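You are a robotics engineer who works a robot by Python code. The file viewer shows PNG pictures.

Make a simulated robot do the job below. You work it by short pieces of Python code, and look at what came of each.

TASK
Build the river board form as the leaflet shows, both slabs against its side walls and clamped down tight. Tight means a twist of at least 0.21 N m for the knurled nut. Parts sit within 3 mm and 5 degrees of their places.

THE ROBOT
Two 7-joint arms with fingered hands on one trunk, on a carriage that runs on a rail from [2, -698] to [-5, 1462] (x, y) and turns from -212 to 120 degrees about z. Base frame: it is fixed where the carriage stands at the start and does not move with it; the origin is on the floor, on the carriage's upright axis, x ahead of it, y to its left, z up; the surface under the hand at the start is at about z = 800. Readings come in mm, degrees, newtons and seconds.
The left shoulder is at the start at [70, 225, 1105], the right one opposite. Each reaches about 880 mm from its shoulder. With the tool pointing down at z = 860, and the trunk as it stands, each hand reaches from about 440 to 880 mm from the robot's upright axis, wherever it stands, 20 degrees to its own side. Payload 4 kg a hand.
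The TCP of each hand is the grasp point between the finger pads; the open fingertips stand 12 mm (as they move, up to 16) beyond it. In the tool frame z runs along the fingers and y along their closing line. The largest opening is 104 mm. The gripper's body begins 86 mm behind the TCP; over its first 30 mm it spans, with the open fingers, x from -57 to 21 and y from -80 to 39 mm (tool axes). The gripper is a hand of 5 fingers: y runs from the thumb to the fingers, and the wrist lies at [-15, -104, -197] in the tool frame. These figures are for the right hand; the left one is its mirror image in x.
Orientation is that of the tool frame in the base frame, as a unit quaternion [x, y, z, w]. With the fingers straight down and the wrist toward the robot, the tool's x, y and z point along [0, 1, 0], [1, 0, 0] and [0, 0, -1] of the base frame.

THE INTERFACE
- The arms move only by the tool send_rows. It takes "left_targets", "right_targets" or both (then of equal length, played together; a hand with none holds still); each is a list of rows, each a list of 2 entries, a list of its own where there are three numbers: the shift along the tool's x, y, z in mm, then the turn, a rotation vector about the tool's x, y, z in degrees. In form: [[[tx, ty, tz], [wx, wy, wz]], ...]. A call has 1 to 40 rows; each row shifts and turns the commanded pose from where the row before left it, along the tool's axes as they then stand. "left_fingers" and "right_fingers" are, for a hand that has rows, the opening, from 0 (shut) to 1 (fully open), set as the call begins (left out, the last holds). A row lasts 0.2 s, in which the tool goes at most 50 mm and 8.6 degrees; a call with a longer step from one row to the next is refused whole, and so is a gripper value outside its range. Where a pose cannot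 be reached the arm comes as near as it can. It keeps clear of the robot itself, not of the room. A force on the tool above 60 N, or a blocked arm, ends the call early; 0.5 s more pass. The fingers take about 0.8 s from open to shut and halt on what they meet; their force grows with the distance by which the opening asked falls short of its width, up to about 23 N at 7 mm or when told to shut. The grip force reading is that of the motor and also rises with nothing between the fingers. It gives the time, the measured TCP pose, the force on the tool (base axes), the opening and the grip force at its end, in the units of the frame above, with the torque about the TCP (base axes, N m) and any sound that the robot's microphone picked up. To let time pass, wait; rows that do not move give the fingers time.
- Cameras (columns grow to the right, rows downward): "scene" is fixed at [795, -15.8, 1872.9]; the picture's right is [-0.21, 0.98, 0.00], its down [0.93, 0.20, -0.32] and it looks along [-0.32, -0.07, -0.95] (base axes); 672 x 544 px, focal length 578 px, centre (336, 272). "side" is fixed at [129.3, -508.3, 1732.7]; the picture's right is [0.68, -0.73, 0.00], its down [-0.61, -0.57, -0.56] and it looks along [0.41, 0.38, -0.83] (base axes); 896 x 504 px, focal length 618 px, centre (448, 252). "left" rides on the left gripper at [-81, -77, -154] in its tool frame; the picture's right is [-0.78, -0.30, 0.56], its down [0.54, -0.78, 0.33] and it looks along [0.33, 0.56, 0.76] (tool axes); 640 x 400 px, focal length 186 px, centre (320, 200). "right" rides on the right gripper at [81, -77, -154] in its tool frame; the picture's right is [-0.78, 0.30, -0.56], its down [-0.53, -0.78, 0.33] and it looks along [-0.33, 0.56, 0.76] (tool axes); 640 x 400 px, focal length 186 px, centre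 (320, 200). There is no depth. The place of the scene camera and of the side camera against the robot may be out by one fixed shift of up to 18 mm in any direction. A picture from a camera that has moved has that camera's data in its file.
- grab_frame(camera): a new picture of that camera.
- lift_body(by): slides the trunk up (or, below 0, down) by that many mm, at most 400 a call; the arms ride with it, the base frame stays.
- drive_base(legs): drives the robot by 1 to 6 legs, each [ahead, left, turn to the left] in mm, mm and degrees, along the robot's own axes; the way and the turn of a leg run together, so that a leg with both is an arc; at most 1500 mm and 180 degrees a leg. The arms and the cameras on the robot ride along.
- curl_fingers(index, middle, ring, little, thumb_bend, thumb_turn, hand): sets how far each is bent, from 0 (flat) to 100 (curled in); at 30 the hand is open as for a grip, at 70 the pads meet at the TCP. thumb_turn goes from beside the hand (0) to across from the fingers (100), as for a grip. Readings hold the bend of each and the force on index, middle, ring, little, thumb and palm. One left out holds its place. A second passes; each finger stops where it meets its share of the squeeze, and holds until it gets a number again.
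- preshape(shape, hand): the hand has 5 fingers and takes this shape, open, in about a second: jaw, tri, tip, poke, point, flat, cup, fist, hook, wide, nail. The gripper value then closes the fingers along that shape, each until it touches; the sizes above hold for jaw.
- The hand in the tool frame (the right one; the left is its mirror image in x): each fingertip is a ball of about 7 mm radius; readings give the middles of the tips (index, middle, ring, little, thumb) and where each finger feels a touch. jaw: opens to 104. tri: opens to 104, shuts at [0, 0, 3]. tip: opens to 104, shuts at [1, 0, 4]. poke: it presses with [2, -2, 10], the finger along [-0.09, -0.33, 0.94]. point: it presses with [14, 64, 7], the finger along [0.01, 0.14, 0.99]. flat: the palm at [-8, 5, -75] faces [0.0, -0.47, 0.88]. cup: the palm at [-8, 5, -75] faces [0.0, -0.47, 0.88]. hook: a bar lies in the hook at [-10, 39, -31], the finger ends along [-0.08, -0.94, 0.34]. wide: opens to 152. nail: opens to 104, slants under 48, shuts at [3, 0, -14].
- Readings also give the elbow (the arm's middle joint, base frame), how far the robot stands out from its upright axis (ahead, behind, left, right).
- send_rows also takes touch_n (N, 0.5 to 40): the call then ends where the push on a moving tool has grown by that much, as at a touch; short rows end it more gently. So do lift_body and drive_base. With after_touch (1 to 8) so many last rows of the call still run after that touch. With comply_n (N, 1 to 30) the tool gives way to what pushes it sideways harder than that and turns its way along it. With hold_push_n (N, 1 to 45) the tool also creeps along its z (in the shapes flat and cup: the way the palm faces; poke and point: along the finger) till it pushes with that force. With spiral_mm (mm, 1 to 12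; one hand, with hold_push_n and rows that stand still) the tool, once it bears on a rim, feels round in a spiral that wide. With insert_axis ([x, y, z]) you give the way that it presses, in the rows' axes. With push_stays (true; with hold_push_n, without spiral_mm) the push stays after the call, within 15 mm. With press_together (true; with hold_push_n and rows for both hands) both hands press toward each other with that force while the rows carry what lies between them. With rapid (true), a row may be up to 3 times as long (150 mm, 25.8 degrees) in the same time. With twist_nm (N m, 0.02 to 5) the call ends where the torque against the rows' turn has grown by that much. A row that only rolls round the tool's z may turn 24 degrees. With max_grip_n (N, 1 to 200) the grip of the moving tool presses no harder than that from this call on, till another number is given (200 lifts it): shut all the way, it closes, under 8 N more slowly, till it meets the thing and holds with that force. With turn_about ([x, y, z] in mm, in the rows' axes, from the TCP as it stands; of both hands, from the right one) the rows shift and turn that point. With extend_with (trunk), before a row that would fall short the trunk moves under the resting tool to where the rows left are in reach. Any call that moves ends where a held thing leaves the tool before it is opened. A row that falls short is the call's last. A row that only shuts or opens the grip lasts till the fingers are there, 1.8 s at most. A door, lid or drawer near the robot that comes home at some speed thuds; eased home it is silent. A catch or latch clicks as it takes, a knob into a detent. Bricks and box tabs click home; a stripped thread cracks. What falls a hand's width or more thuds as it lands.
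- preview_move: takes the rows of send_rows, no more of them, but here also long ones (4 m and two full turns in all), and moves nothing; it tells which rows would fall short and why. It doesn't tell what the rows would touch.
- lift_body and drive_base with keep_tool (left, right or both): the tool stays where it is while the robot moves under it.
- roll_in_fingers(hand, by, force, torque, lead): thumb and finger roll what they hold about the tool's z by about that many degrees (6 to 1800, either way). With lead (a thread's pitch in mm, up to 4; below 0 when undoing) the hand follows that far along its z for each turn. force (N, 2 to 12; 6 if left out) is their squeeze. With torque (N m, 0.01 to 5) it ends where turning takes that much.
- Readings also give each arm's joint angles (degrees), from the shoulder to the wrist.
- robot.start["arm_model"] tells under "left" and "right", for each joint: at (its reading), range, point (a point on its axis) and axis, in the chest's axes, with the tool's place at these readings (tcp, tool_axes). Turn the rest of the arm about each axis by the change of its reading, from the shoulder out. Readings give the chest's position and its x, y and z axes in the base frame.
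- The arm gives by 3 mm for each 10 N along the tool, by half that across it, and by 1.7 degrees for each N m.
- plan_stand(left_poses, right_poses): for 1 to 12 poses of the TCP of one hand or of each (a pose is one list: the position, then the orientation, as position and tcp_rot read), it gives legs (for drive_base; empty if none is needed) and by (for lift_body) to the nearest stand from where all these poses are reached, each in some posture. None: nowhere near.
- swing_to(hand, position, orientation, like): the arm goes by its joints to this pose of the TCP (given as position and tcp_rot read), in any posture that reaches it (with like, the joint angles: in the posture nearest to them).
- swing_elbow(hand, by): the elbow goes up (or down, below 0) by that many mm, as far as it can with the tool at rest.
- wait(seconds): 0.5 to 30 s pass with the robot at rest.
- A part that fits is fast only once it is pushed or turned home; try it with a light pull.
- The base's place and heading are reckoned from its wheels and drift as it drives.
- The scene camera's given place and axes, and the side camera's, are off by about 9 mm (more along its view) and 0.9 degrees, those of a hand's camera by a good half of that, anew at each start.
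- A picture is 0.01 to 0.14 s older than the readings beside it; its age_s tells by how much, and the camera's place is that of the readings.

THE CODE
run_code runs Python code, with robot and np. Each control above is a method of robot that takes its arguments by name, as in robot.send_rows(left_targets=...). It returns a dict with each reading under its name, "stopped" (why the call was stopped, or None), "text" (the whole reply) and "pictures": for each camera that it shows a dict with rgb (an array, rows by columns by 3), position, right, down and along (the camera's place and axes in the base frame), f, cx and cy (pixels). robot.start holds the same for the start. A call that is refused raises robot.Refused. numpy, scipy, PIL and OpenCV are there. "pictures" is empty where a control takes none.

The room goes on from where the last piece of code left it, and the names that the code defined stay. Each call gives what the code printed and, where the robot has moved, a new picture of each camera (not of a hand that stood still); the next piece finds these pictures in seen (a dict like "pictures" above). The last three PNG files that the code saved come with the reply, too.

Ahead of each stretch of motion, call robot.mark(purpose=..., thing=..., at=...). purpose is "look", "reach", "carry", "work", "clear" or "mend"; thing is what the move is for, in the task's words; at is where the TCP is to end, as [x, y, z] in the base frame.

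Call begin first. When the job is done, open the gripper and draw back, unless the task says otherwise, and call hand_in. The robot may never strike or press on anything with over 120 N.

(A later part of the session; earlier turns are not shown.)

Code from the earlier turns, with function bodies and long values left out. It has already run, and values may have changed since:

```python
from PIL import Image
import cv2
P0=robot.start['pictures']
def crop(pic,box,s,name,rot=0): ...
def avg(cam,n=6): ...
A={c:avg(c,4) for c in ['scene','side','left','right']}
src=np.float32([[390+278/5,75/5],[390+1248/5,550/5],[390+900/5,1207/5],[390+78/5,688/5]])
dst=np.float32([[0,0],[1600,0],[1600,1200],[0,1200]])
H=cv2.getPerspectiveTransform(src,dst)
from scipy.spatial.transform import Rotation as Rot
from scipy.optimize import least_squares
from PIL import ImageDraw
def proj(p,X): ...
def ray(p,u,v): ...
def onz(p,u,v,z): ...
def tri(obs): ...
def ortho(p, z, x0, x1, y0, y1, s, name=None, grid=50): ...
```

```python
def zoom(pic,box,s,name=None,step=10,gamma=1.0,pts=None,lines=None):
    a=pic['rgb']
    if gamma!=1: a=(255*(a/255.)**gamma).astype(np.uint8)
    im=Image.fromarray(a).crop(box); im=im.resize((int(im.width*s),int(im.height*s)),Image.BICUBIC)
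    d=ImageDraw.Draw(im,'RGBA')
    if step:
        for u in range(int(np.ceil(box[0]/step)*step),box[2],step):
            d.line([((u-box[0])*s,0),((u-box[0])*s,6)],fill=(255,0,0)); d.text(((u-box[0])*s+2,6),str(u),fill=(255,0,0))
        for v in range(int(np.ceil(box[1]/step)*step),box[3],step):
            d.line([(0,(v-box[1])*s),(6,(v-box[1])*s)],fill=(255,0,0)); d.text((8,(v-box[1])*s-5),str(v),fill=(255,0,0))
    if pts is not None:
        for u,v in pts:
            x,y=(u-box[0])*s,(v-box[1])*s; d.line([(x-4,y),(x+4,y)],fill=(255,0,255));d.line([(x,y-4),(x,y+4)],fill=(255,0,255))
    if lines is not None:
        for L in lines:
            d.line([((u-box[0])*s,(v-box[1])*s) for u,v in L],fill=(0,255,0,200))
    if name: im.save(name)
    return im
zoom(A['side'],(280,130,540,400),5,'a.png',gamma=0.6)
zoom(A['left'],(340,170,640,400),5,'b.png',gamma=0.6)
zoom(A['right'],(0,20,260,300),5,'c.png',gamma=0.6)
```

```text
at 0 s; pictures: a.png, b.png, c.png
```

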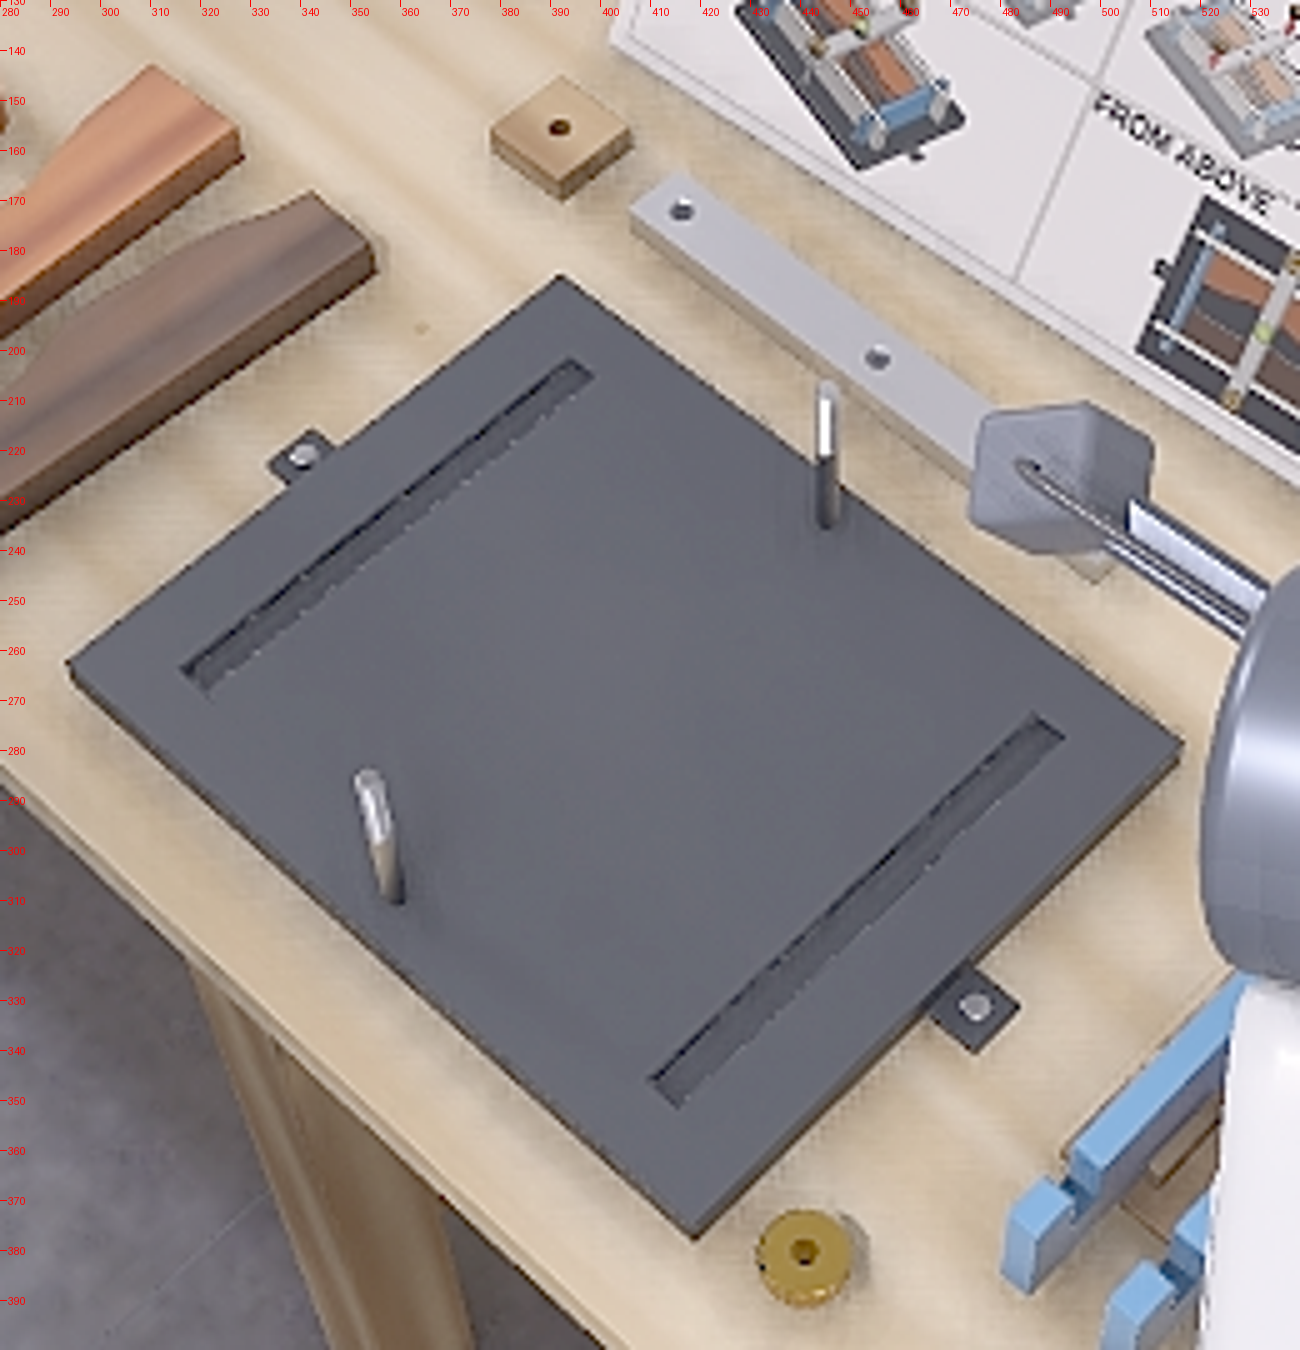

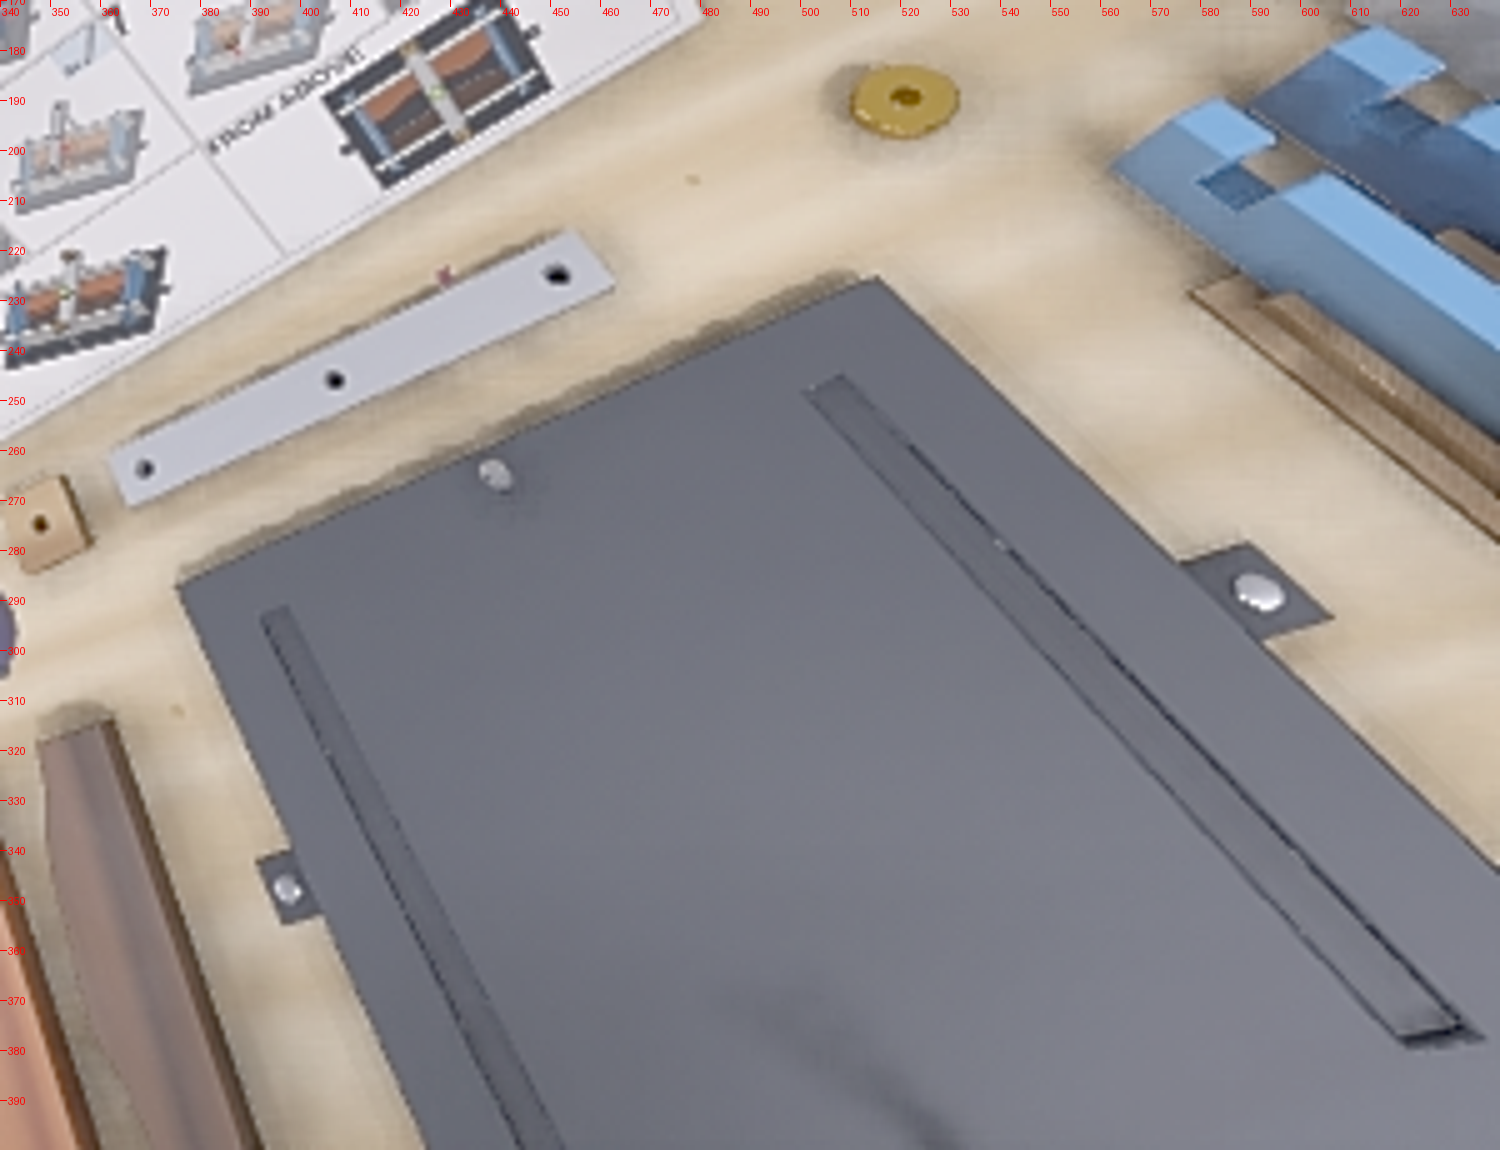

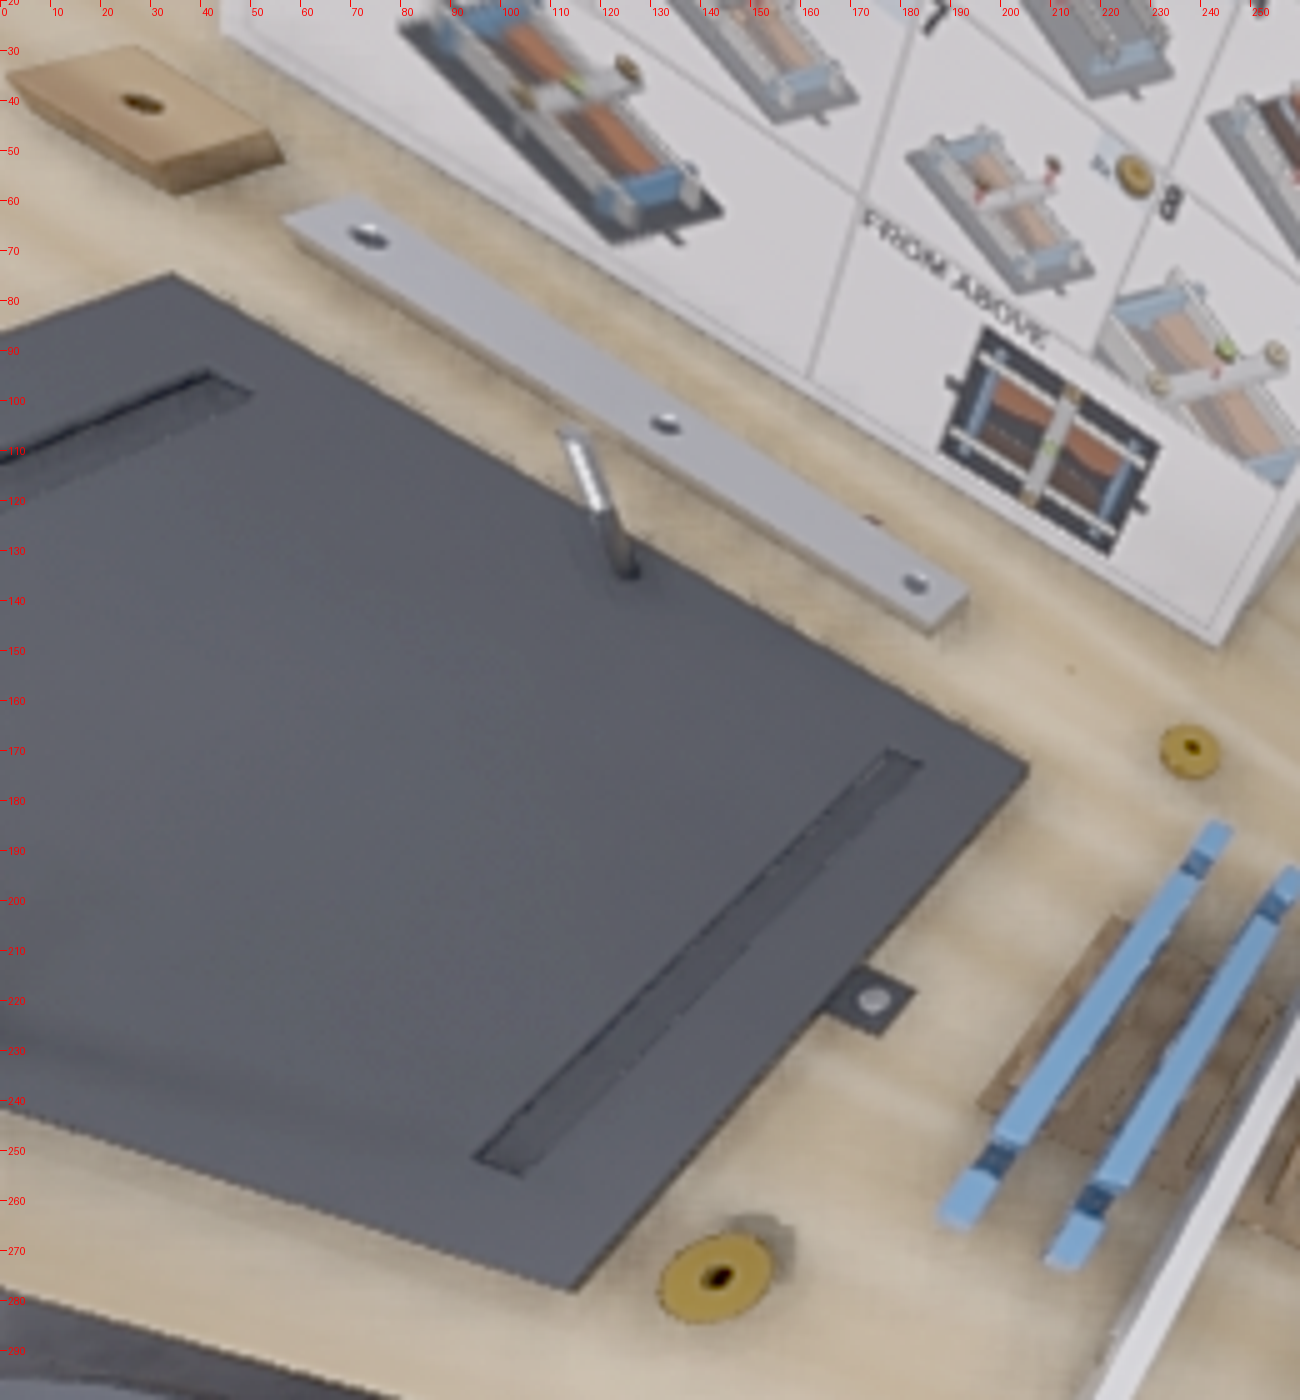

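```python
zoom(A['scene'],(230,200,460,430),6,'a.png',gamma=0.6)
zoom(A['side'],(210,80,420,260),7,'b.png',gamma=0.8)
zoom(A['left'],(270,250,420,400),8,'c.png',gamma=0.8)
```

```text
at 0 s; pictures: a.png, b.png, c.png
```

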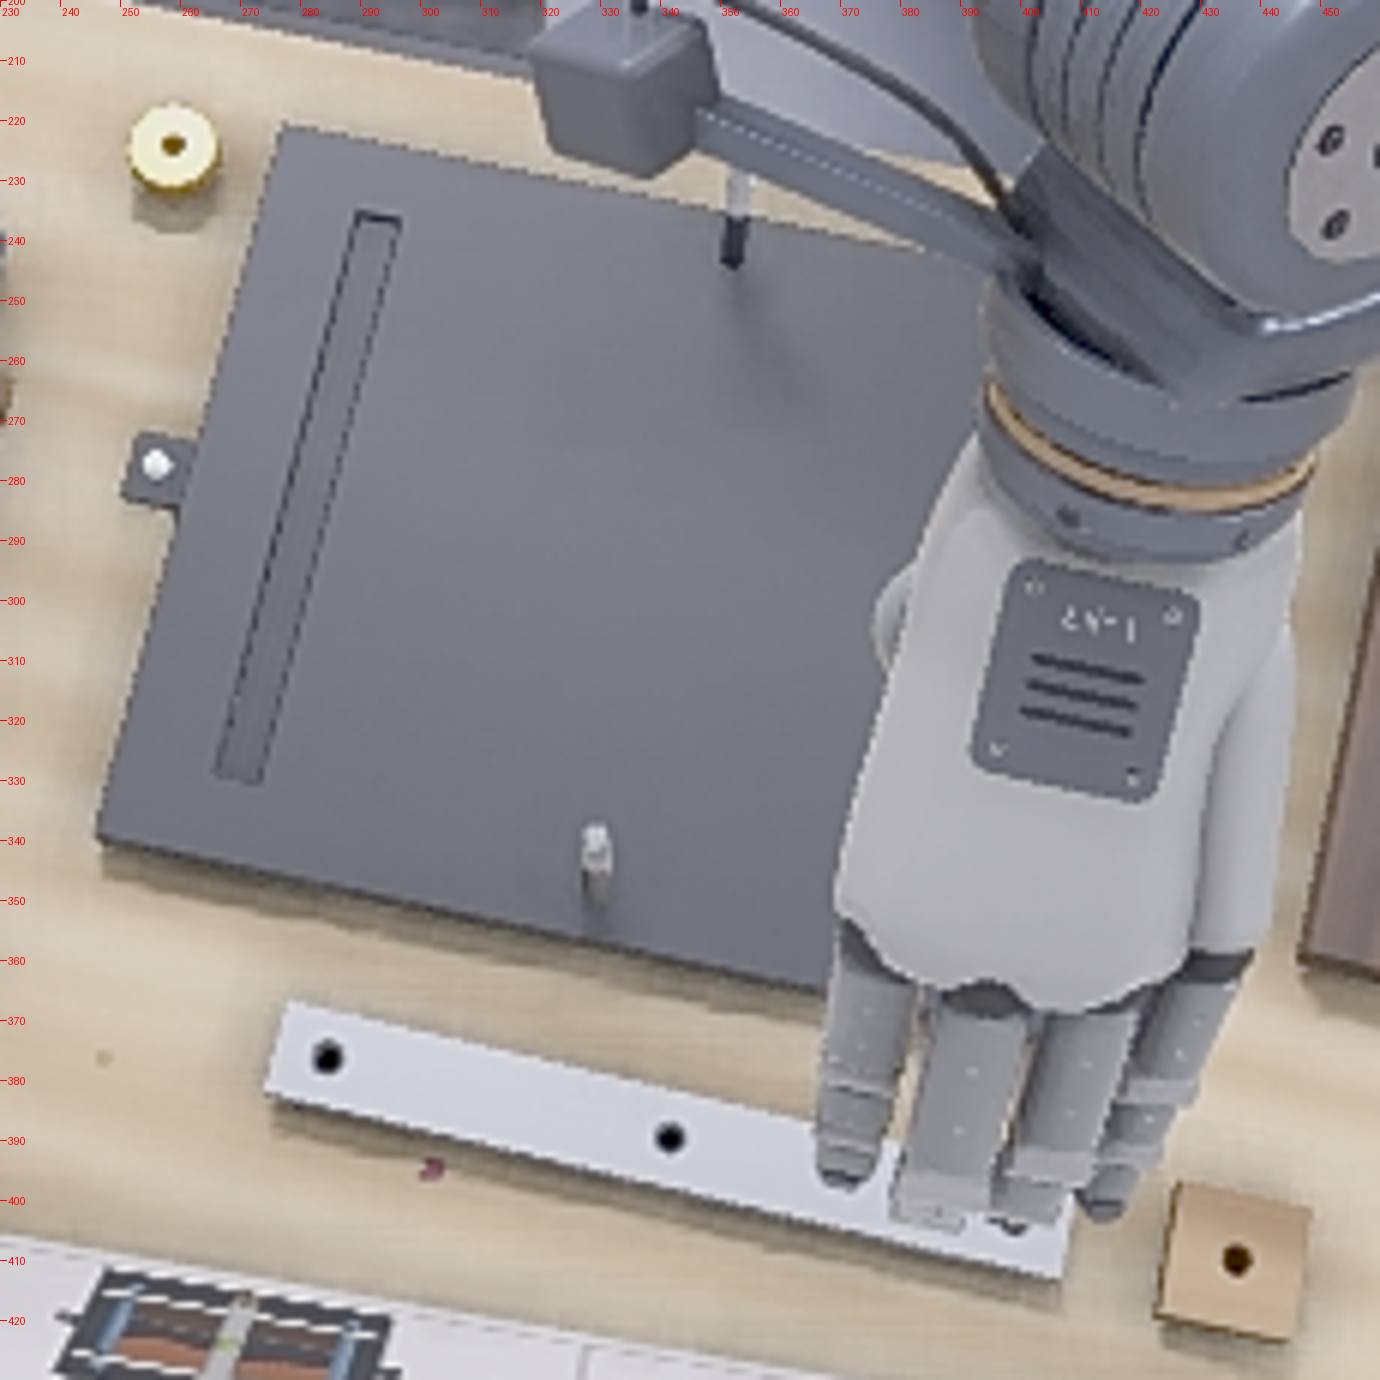

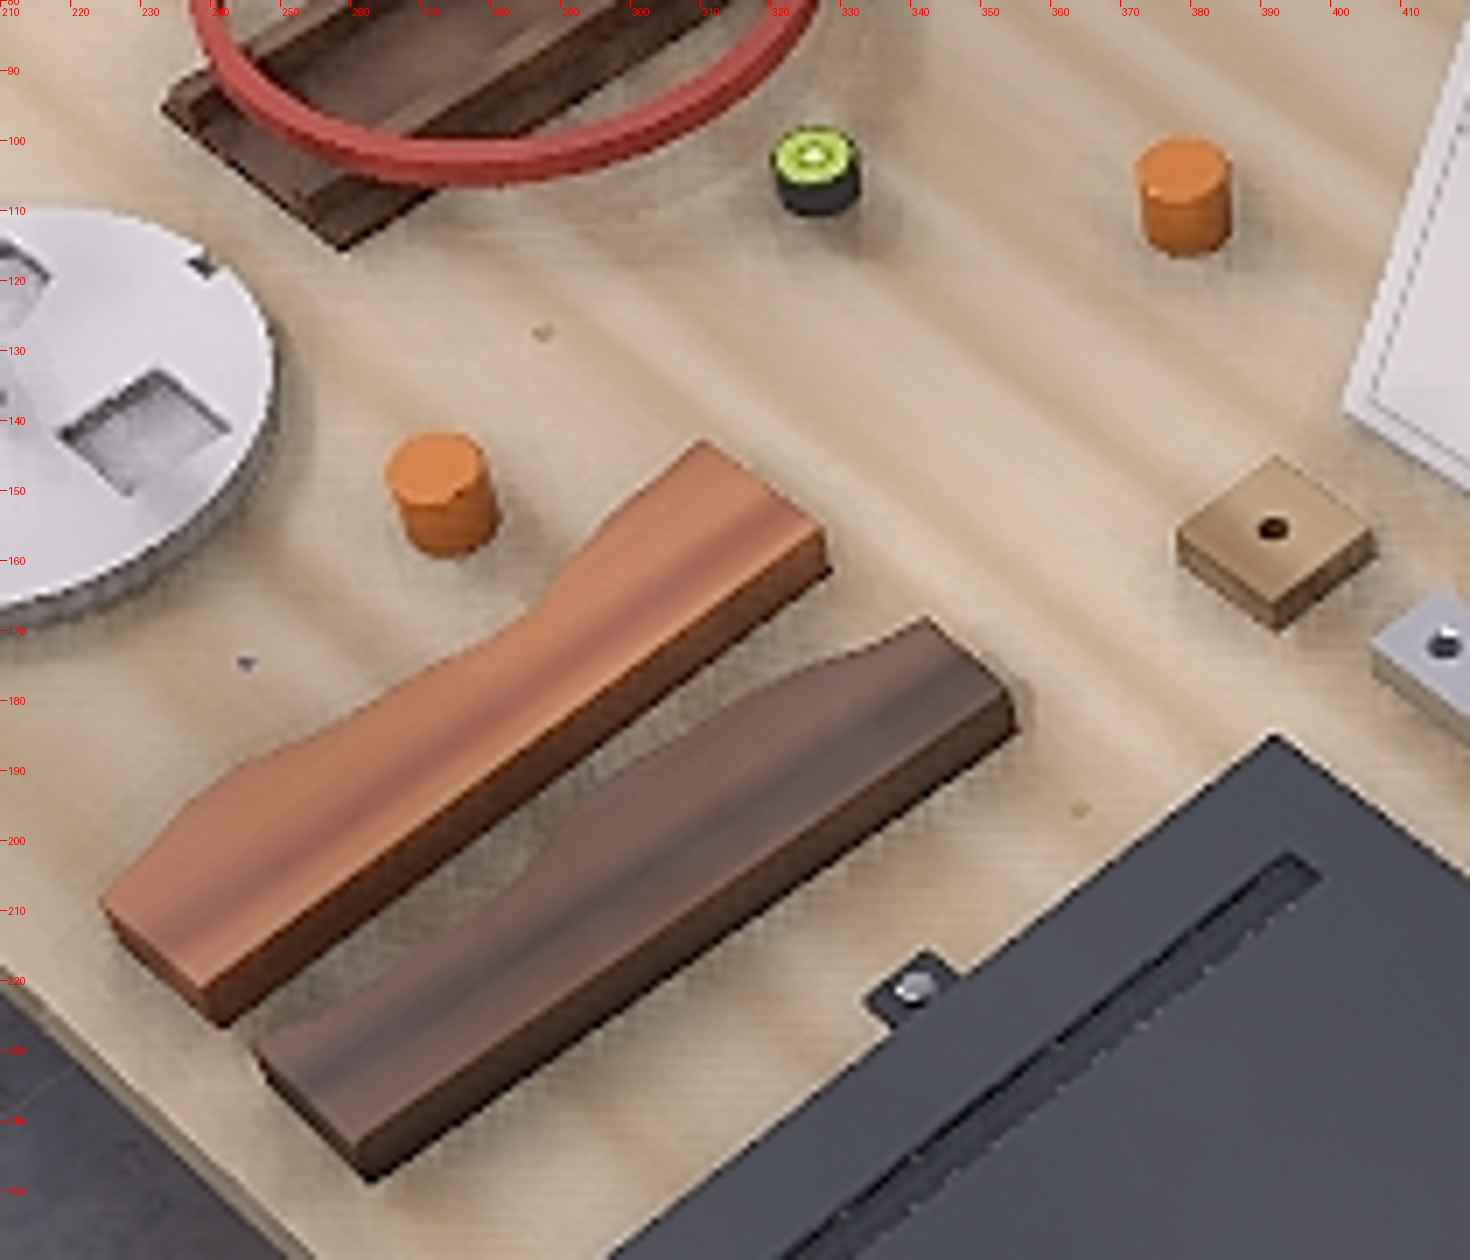

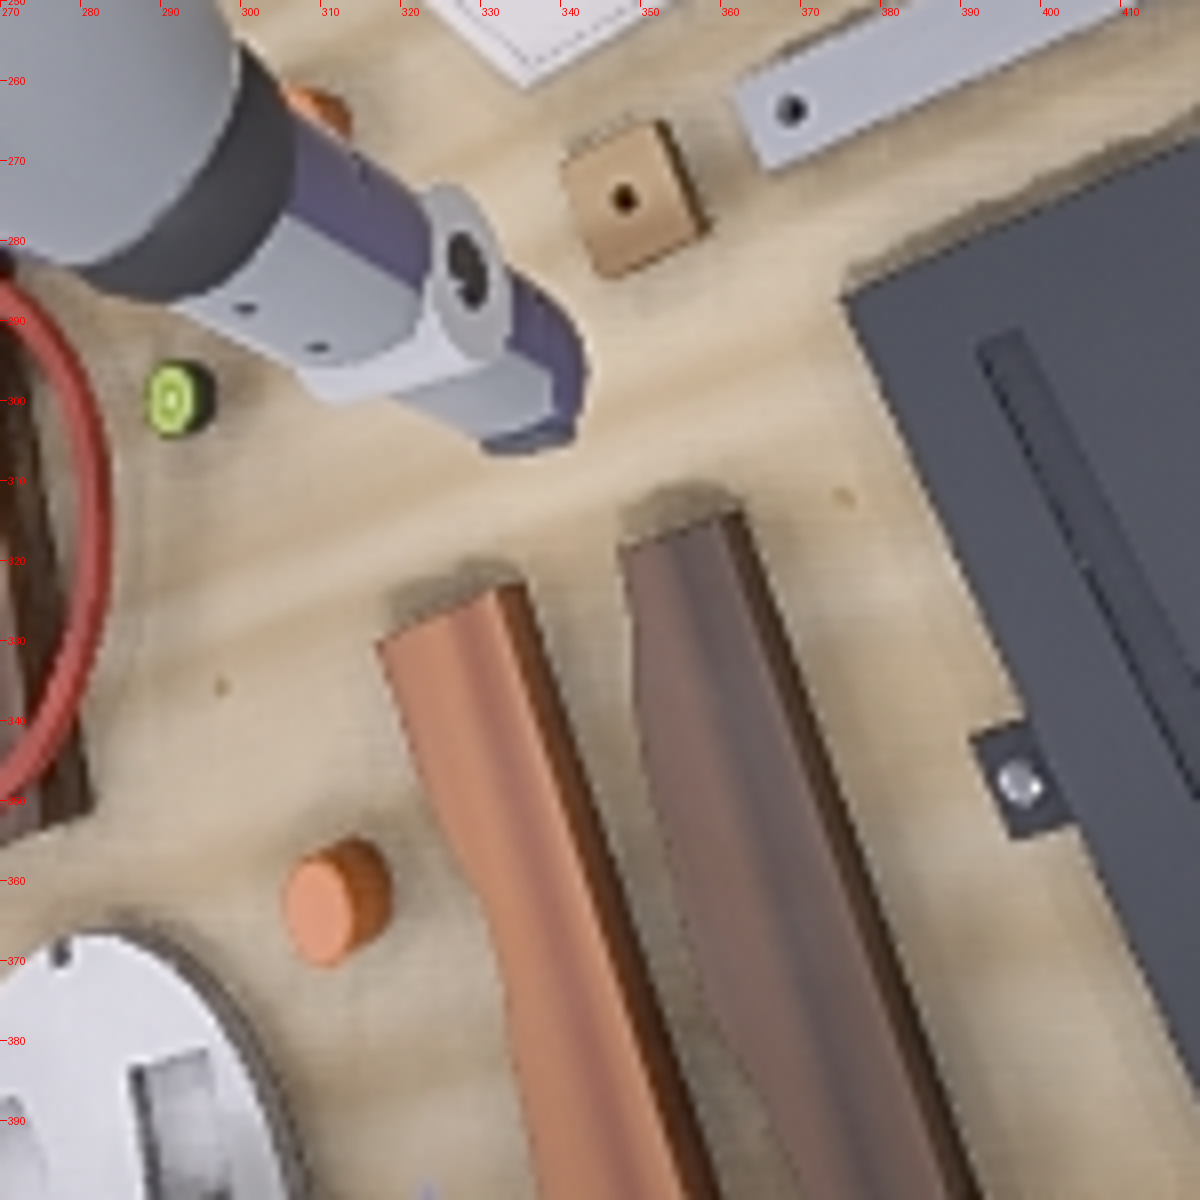

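```python
VIEWS={'scene':('scene',A['scene']),'side':('side',A['side']),'L0':('left',A['left']),'R0':('right',A['right'])}
OBS=[]
def add(view,box,s,d):
    for k,(x,y) in d.items(): OBS.append((view,k,box[0]+x/s,box[1]+y/s))
add('side',(280,130),5,dict(pFL=(561,274),pNL=(66,661),pFR=(1185,742),gLfl=(571,357),gLfr=(594,375),gLnl=(180,671),gLnr=(206,695),gRfl=(1035,713),gRfr=(1065,737),gRnl=(649,1080),gRnr=(678,1107),bL=(304,455),bR=(976,1006),blk=(560,127),hL=(682,210),hM=(877,357),sFt=(826,385),sFb=(827,523),sNt=(367,777),sNb=(393,896),nutN=(805,1251),sp1=(422,328)))
add('L0',(340,170),5,dict(pFL=(177,587),pFR=(879,277),gLfl=(261,615),gLfr=(288,605),gRfl=(804,391),gRfr=(842,374),gRnl=(1404,1048),gRnr=(1486,1038),bL=(287,888),bR=(1259,592),blk=(40,524),hL=(145,468),hM=(335,380),hR=(557,274),sFt=(492,470),nutF=(906,97),sp2=(692,179),sp1=(178,711),cr=(444,275)))
add('R0',(0,20),5,dict(pFL=(172,272),pFR=(1030,765),pNR=(571,1290),gLfl=(208,370),gLfr=(252,394),gRfl=(888,749),gRfr=(923,764),gRnl=(472,1157),gRnr=(523,1177),bR=(874,999),blk=(143,103),hL=(368,235),hM=(666,423),hR=(915,583),sFt=(571,433),sFb=(628,572),nutF=(1192,747),nutN=(717,1277),sp2=(1070,668)))
add('scene',(230,200),6,dict(pNR=(282,123),pFR=(96,835),gRnr=(355,210),gRnl=(403,217),gRfr=(214,777),gRfl=(261,785),bR=(156,463),nutN=(173,144),hR=(328,1057),hM=(670,1138),blk=(1237,1260),sFt=(596,832),sNb=(732,260),sp2=(104,1057),cr=(432,1168)))
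add('scene',(400,230),5,dict(pad1=(742,587),pad2=(486,1193),lev=(757,1038),sp3=(816,798),cb=(740,413),dNR=(347,106),dNL=(461,129),dFR=(240,645),dFL=(335,668),rNR=(521,150),rNL=(634,168),rFR=(467,703),rFL=(604,724)))
add('scene',(80,160),5,dict(nutF=(654,1002)))
add('side',(210,80),7,dict(lev=(815,156),pad2=(1184,168),pad1=(437,467),sp3=(543,333),cb=(246,662),rFL=(703,439),rFR=(824,531),rNL=(100,903),rNR=(207,989),dFL=(926,617),dFR=(1009,692),dNL=(254,1047),dNR=(356,1145)))
add('L0',(270,250),8,dict(lev=(171,399),pad1=(320,910),sp3=(222,686),rFL=(376,646),rFR=(498,586),dFL=(619,547),dFR=(722,513)))
add('side',(390,0),5,dict(lTR=(1318,475),lBR=(915,1228)))
add('side',(210,80),7,dict(lBL=(1342,408)))
add('L0',(270,40),5,dict(lTR=(763,25),lBR=(1055,668),lBL=(330,1105)))
add('R0',(0,20),5,dict(lBR=(1218,649),lBL=(220,35)))
add('scene',(0,0),1,dict(lTR=(480-1328/4,544-175/4),lBR=(480-1068/4,544-566/4),lBL=(480-141/4,544-405/4)))
CAL={c:np.zeros(6) for c in ['scene','side','left','right']}
def corr(cam,p,c=None):
    c=CAL[cam] if c is None else c
    M=np.stack([p['right'],p['down'],p['along']],1)
    U,_,Vt=np.linalg.svd(M);M=U@Vt
    q=dict(p); q['position']=np.array(p['position'])+M@c[:3]
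    M2=M@Rot.from_rotvec(np.radians(c[3:])).as_matrix()
    q['right'],q['down'],q['along']=M2.T; return q
PTS={}
def BA(extra=None,verbose=True):
    global CAL,PTS
    names=sorted({k for _,k,_,_ in OBS if sum(1 for o in OBS if o[1]==k)>1})
    ob=[o for o in OBS if o[1] in names]
    cams=list(CAL)
    X0=[tri([(corr(VIEWS[v][0],VIEWS[v][1]),u,w) for v,kk,u,w in ob if kk==k])[0] for k in names]
    x0=np.concatenate([np.concatenate([CAL[c] for c in cams]),np.ravel(X0)])
    byv={v:([names.index(o[1]) for o in ob if o[0]==v],np.array([o[2:] for o in ob if o[0]==v])) for v in VIEWS if any(o[0]==v for o in ob)}
    def res(x):
        C={c:x[6*i:6*i+6] for i,c in enumerate(cams)};X=x[24:].reshape(-1,3);r=[]
        for v,(ii,uv) in byv.items():
            cam,p=VIEWS[v]; r.append(((proj(corr(cam,p,C[cam]),X[ii])-uv)/0.35).ravel())
        for c in cams:
            r.append(C[c]/(np.array([11,11,13,.6,.6,.6]) if c in('scene','side') else np.array([3,3,4,.35,.35,.35])))
        D=dict(zip(names,X))
        for grp in LEVELS:
            z=np.array([D[k][2] for k in grp if k in D]); r.append((z-z.mean())/0.3)
        if extra: r.append(np.array(extra(D,C),float))
        return np.concatenate(r)
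    s=least_squares(res,x0,loss='soft_l1',f_scale=2)
    CAL={c:s.x[6*i:6*i+6] for i,c in enumerate(cams)};PTS=dict(zip(names,s.x[24:].reshape(-1,3)))
    if verbose:
        print(CAL)
        for v,(ii,uv) in byv.items():
            cam,p=VIEWS[v]; e=proj(corr(cam,p),s.x[24:].reshape(-1,3)[ii])-uv
            print(v,'rms',np.sqrt((e**2).mean()).round(2),[(names[i],ee.round(1)) for i,ee in zip(ii,e) if np.abs(ee).max()>0.8])
    return s
LEVELS=[['pFL','pFR','pNR','gLfl','gLfr','gRfl','gRfr','gRnl','gRnr','sFb','sNb'],['hL','hM','hR'],['sp1','sp2','sp3'],['nutN','nutF'],['pad1','pad2'],['rFL','rFR','rNL','rNR','dFL','dFR','dNL','dNR'],['bL','bR']]
s=BA()
for k,v in PTS.items(): print(k,v)
```

```text
{'scene': array([-11.75,  -0.98,  -6.99,  -0.55,   0.47,  -0.52]), 'side': array([  6.93,  16.53, -21.39,  -0.13,   0.01,  -0.31]), 'left': array([ 3.13,  1.42,  1.71,  0.12,  0.03, -0.25]), 'right': array([-0.68, -4.82, -3.27,  0.19,  0.28,  0.49])}
scene rms 0.21 []
side rms 0.26 [('lBR', array([-0.8,  0.9]))]
L0 rms 0.2 []
R0 rms 0.23 [('lBR', array([-0.1, -1. ]))]
bL [487.74  97.29 792.5 ]
bR [ 490.83 -244.26  792.56]
blk [666.63 143.06 799.12]
cb [433.7  328.75 787.26]
cr [ 691.76 -103.18  789.08]
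dFL [571.23 185.45 804.76]
dFR [569.89 148.55 804.6 ]
dNL [348.18 202.21 804.7 ]
dNR [347.89 156.81 804.66]
gLfl [586.14  52.29 801.12]
gLfr [585.97  39.45 801.19]
gRfl [ 588.16 -183.91  801.02]
gRfr [ 588.9  -198.22  801.02]
gRnl [ 391.87 -185.49  801.12]
gRnr [ 391.31 -201.    801.41]
hL [668.71  74.45 800.97]
hM [667.94 -33.34 800.95]
hR [ 667.03 -141.59  800.96]
lBL [718.92 169.36 789.98]
lBR [ 741.81 -259.32  795.74]
lTR [ 895.62 -251.32 1056.77]
lev [670.47 351.33 807.8 ]
nutF [ 669.37 -282.33  804.8 ]
nutN [ 383.63 -266.11  804.8 ]
pFL [611.73  85.01 801.18]
pFR [ 615.16 -230.68  801.11]
pNR [ 366.83 -233.55  801.12]
pad1 [508.68 328.68 810.42]
pad2 [743.84 262.47 810.39]
rFL [570.56 285.74 804.82]
rFR [573.4  233.93 804.6 ]
rNL [348.82 271.68 804.67]
rNR [351.33 226.85 804.68]
sFb [597.82 -72.78 801.14]
sFt [597.54 -72.53 883.08]
sNb [380.94 -73.76 801.14]
sp1 [562.82 114.69 786.68]
sp2 [ 681.09 -211.23  786.72]
sp3 [576.04 371.91 786.63]
at 0 s; pictures: none, as the robot has not moved
```

```python
def V(v): return corr(*VIEWS[v])
zoom(A['scene'],(85,165,245,360),7,'a.png',gamma=0.9)
zoom(A['right'],(175,170,325,350),8,'b.png',gamma=0.9)
zoom(A['side'],(470,315,680,470),7,'c.png',gamma=0.9)
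```

```text
at 0 s; pictures: a.png, b.png, c.png
```

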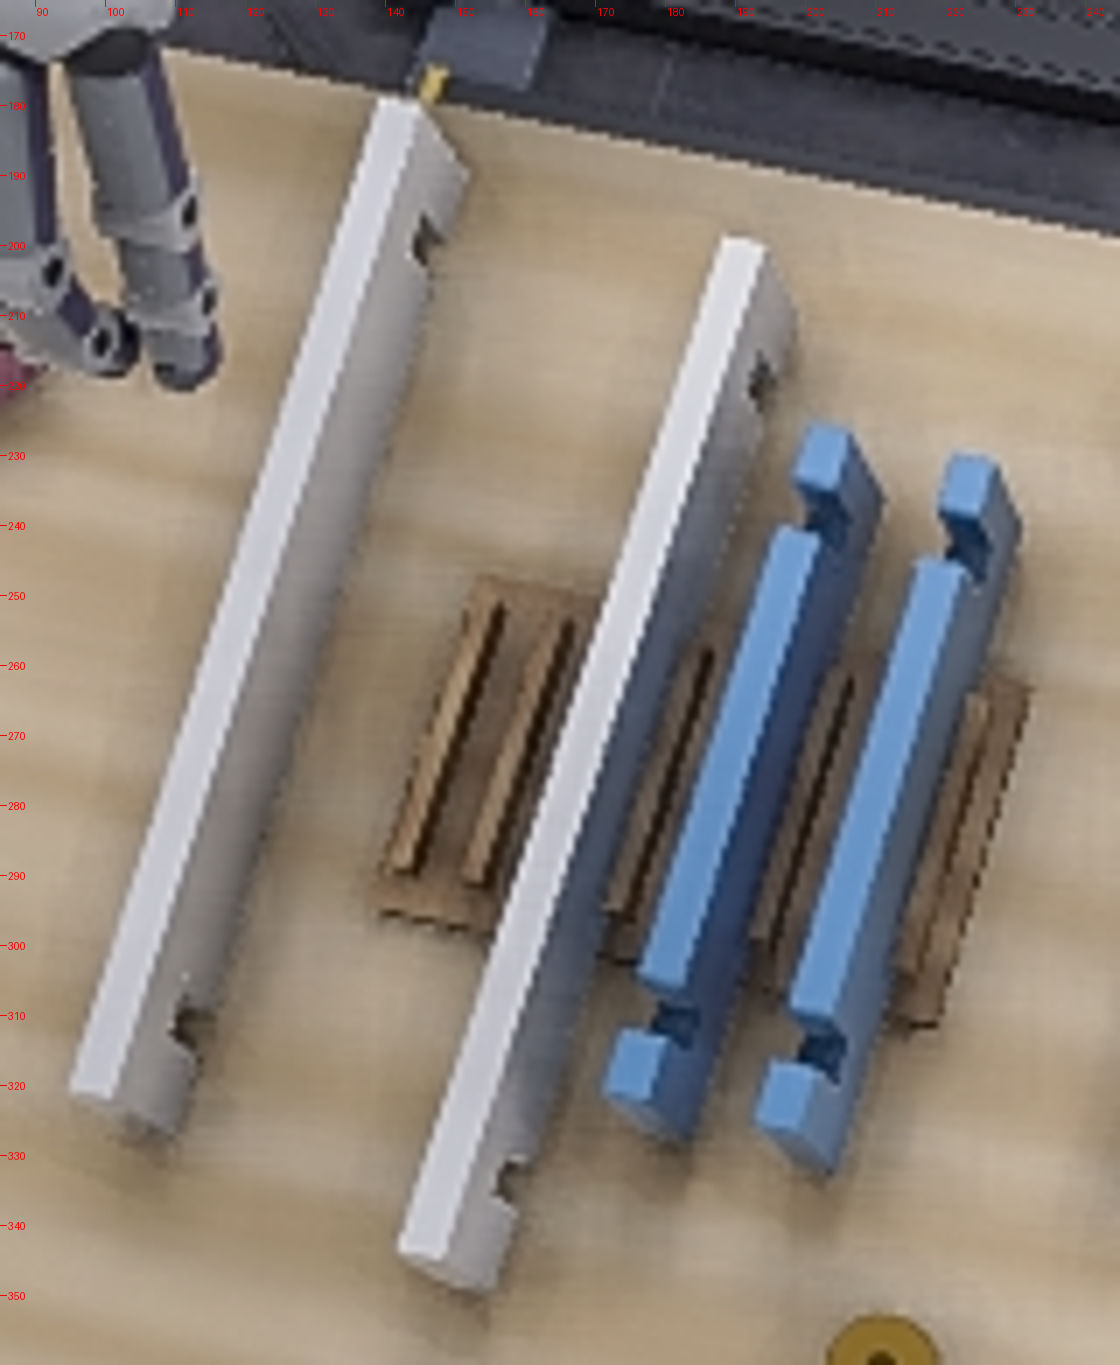

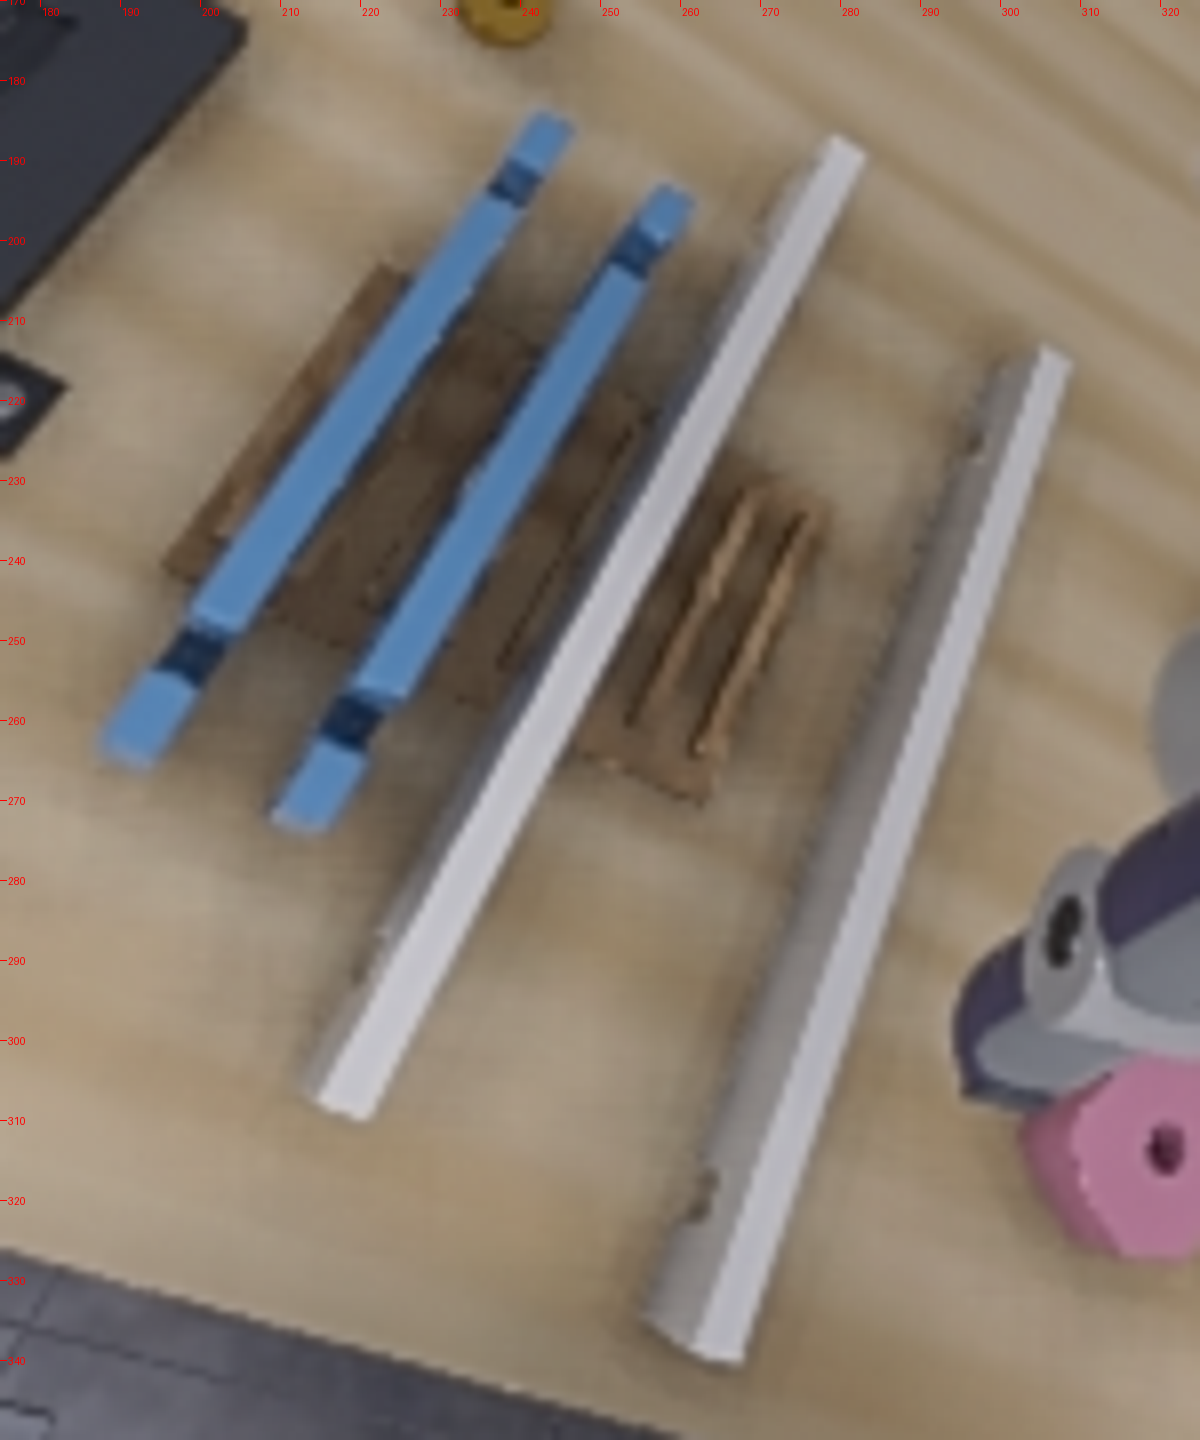

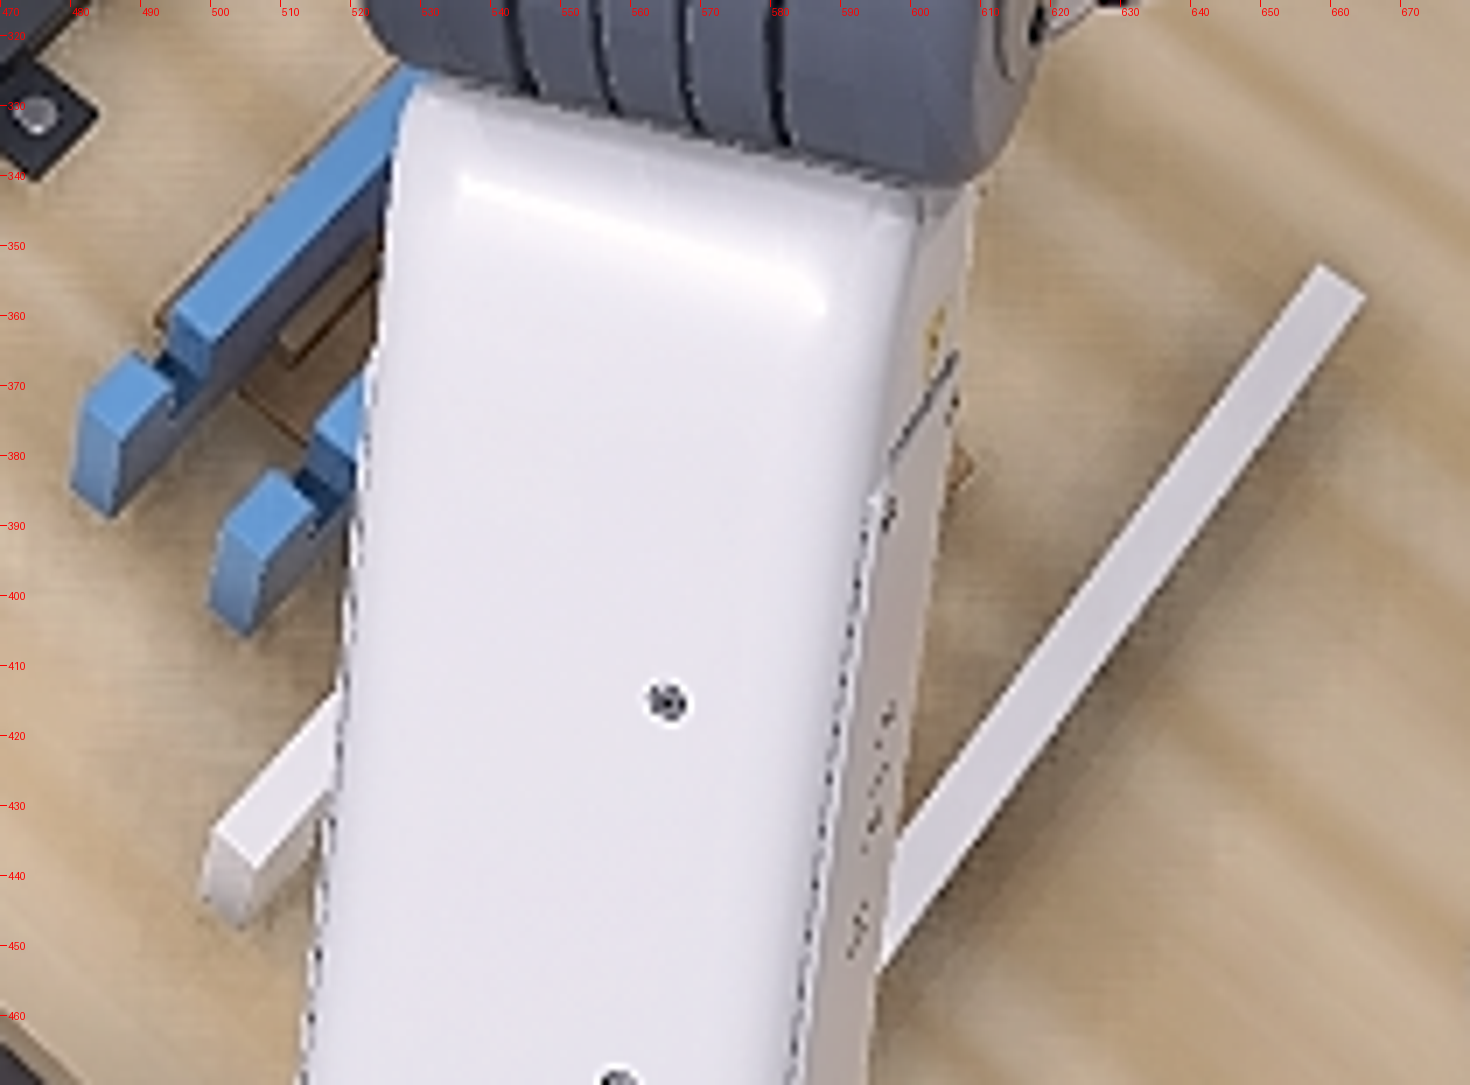

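```python
add('scene',(85,165),7,dict(b1NL=(992,457),b1NR=(951,453),b1FL=(797,1128),b1FR=(754,1120),b2NL=(850,428),b2NR=(808,424),b2FL=(647,1099),b2FR=(603,1091),
   w1NL=(763,241),w1NR=(722,235),w1FL=(443,1260),w1FR=(398,1251),w2NL=(418,101),w2NR=(379,97),w2FL=(111,1098),w2FR=(68,1090),b1bNL=(1023,524),b1bFL=(836,1173)))
add('R0',(175,170),8,dict(b1FL=(541,108),b1FR=(578,127),b1NL=(98,752),b1NR=(147,774),b2FL=(663,180),b2FR=(697,199),b2NL=(270,817),b2NR=(322,836),
   w1FL=(835,133),w1FR=(869,154),w1NL=(315,1102),w1NR=(368,1123),w2FL=(1043,344),w2FR=(1075,362),w2NL=(692,1352),w2NR=(742,1366)))
add('side',(470,315),7,dict(b1NL=(80,398),b1NR=(120,431),b2NL=(220,521),b2NR=(261,555),w1NL=(211,832),w1NR=(254,868),w2FL=(1320,263),w2FR=(1367,296),b1bNL=(71,487)))
add('L0',(340,170),5,dict(b1FL=(1178,118),b1FR=(1221,97),b2FL=(1330,48),b2FR=(1378,23),b1bFL=(1110,168)))
LEVELS+= [['b1NL','b1NR','b1FL','b1FR','b2NL','b2NR','b2FL','b2FR'],['w1NL','w1NR','w1FL','w1FR'],['w2NL','w2NR','w2FL','w2FR']]
s=BA()
for k,v in PTS.items():
    if k[0] in 'bw' or k[:2] in('sp','pF','pN','sF','sN') or k[0]=='g': print(k,v)
ortho(V('scene'),PTS['b1NL'][2],320,680,-540,-280,4,'a.png',grid=20)
ortho(V('side'),PTS['pFL'][2],350,630,-260,120,4,'b.png',grid=20)
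ortho(V('scene'),PTS['rFL'][2],330,600,130,360,5,'c.png',grid=20)
```

```text
{'scene': array([-10.55,  -2.81,  -7.14,  -0.61,   0.45,  -0.45]), 'side': array([  6.49,  17.44, -21.11,  -0.07,   0.  ,  -0.29]), 'left': array([ 2.69,  2.17,  0.89,  0.19,  0.04, -0.23]), 'right': array([-0.22, -5.47, -1.5 ,  0.07,  0.02,  0.55])}
scene rms 0.22 []
side rms 0.26 [('lBR', array([-0.9,  0.9]))]
L0 rms 0.19 []
R0 rms 0.37 [('lBR', array([ 0.2, -1.2])), ('b1NL', array([ 0. , -1.2])), ('b1NR', array([ 0.3, -1.7]))]
b1FL [ 617.66 -311.54  844.75]
b1FR [ 618.16 -323.24  844.79]
b1NL [ 423.8  -313.36  844.78]
b1NR [ 424.26 -324.54  844.73]
b1bFL [ 617.87 -312.38  791.05]
b1bNL [ 424.3  -313.34  794.12]
b2FL [ 618.62 -351.58  844.68]
b2FR [ 619.24 -363.66  844.74]
b2NL [ 423.81 -353.66  844.73]
b2NR [ 424.37 -365.38  844.7 ]
bL [487.39  97.56 793.27]
bR [ 490.2  -243.73  793.34]
blk [666.34 143.46 799.58]
gLfl [585.73  52.51 801.89]
gLfr [585.55  39.67 801.97]
gRfl [ 587.5  -183.49  801.79]
gRfr [ 588.22 -197.78  801.79]
gRnl [ 391.46 -184.97  801.92]
gRnr [ 390.88 -200.46  802.22]
pFL [611.33  85.2  801.95]
pFR [ 614.4  -230.23  801.88]
pNR [ 366.69 -232.72  801.91]
sFb [597.2  -72.55 801.92]
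sFt [597.14 -72.24 883.25]
sNb [380.53 -73.32 801.89]
sp1 [562.51 115.12 787.07]
sp2 [ 680.31 -210.85  787.11]
sp3 [575.95 372.41 787.02]
w1FL [ 670.1  -392.18  839.47]
w1FR [ 670.33 -404.7   839.45]
w1NL [ 373.52 -395.54  839.39]
w1NR [ 373.77 -407.44  839.43]
w2FL [ 646.92 -493.09  833.69]
w2FR [ 647.28 -505.35  833.69]
w2NL [ 351.07 -506.28  833.75]
w2NR [ 351.62 -518.87  833.72]
at 0 s; pictures: a.png, b.png, c.png
```

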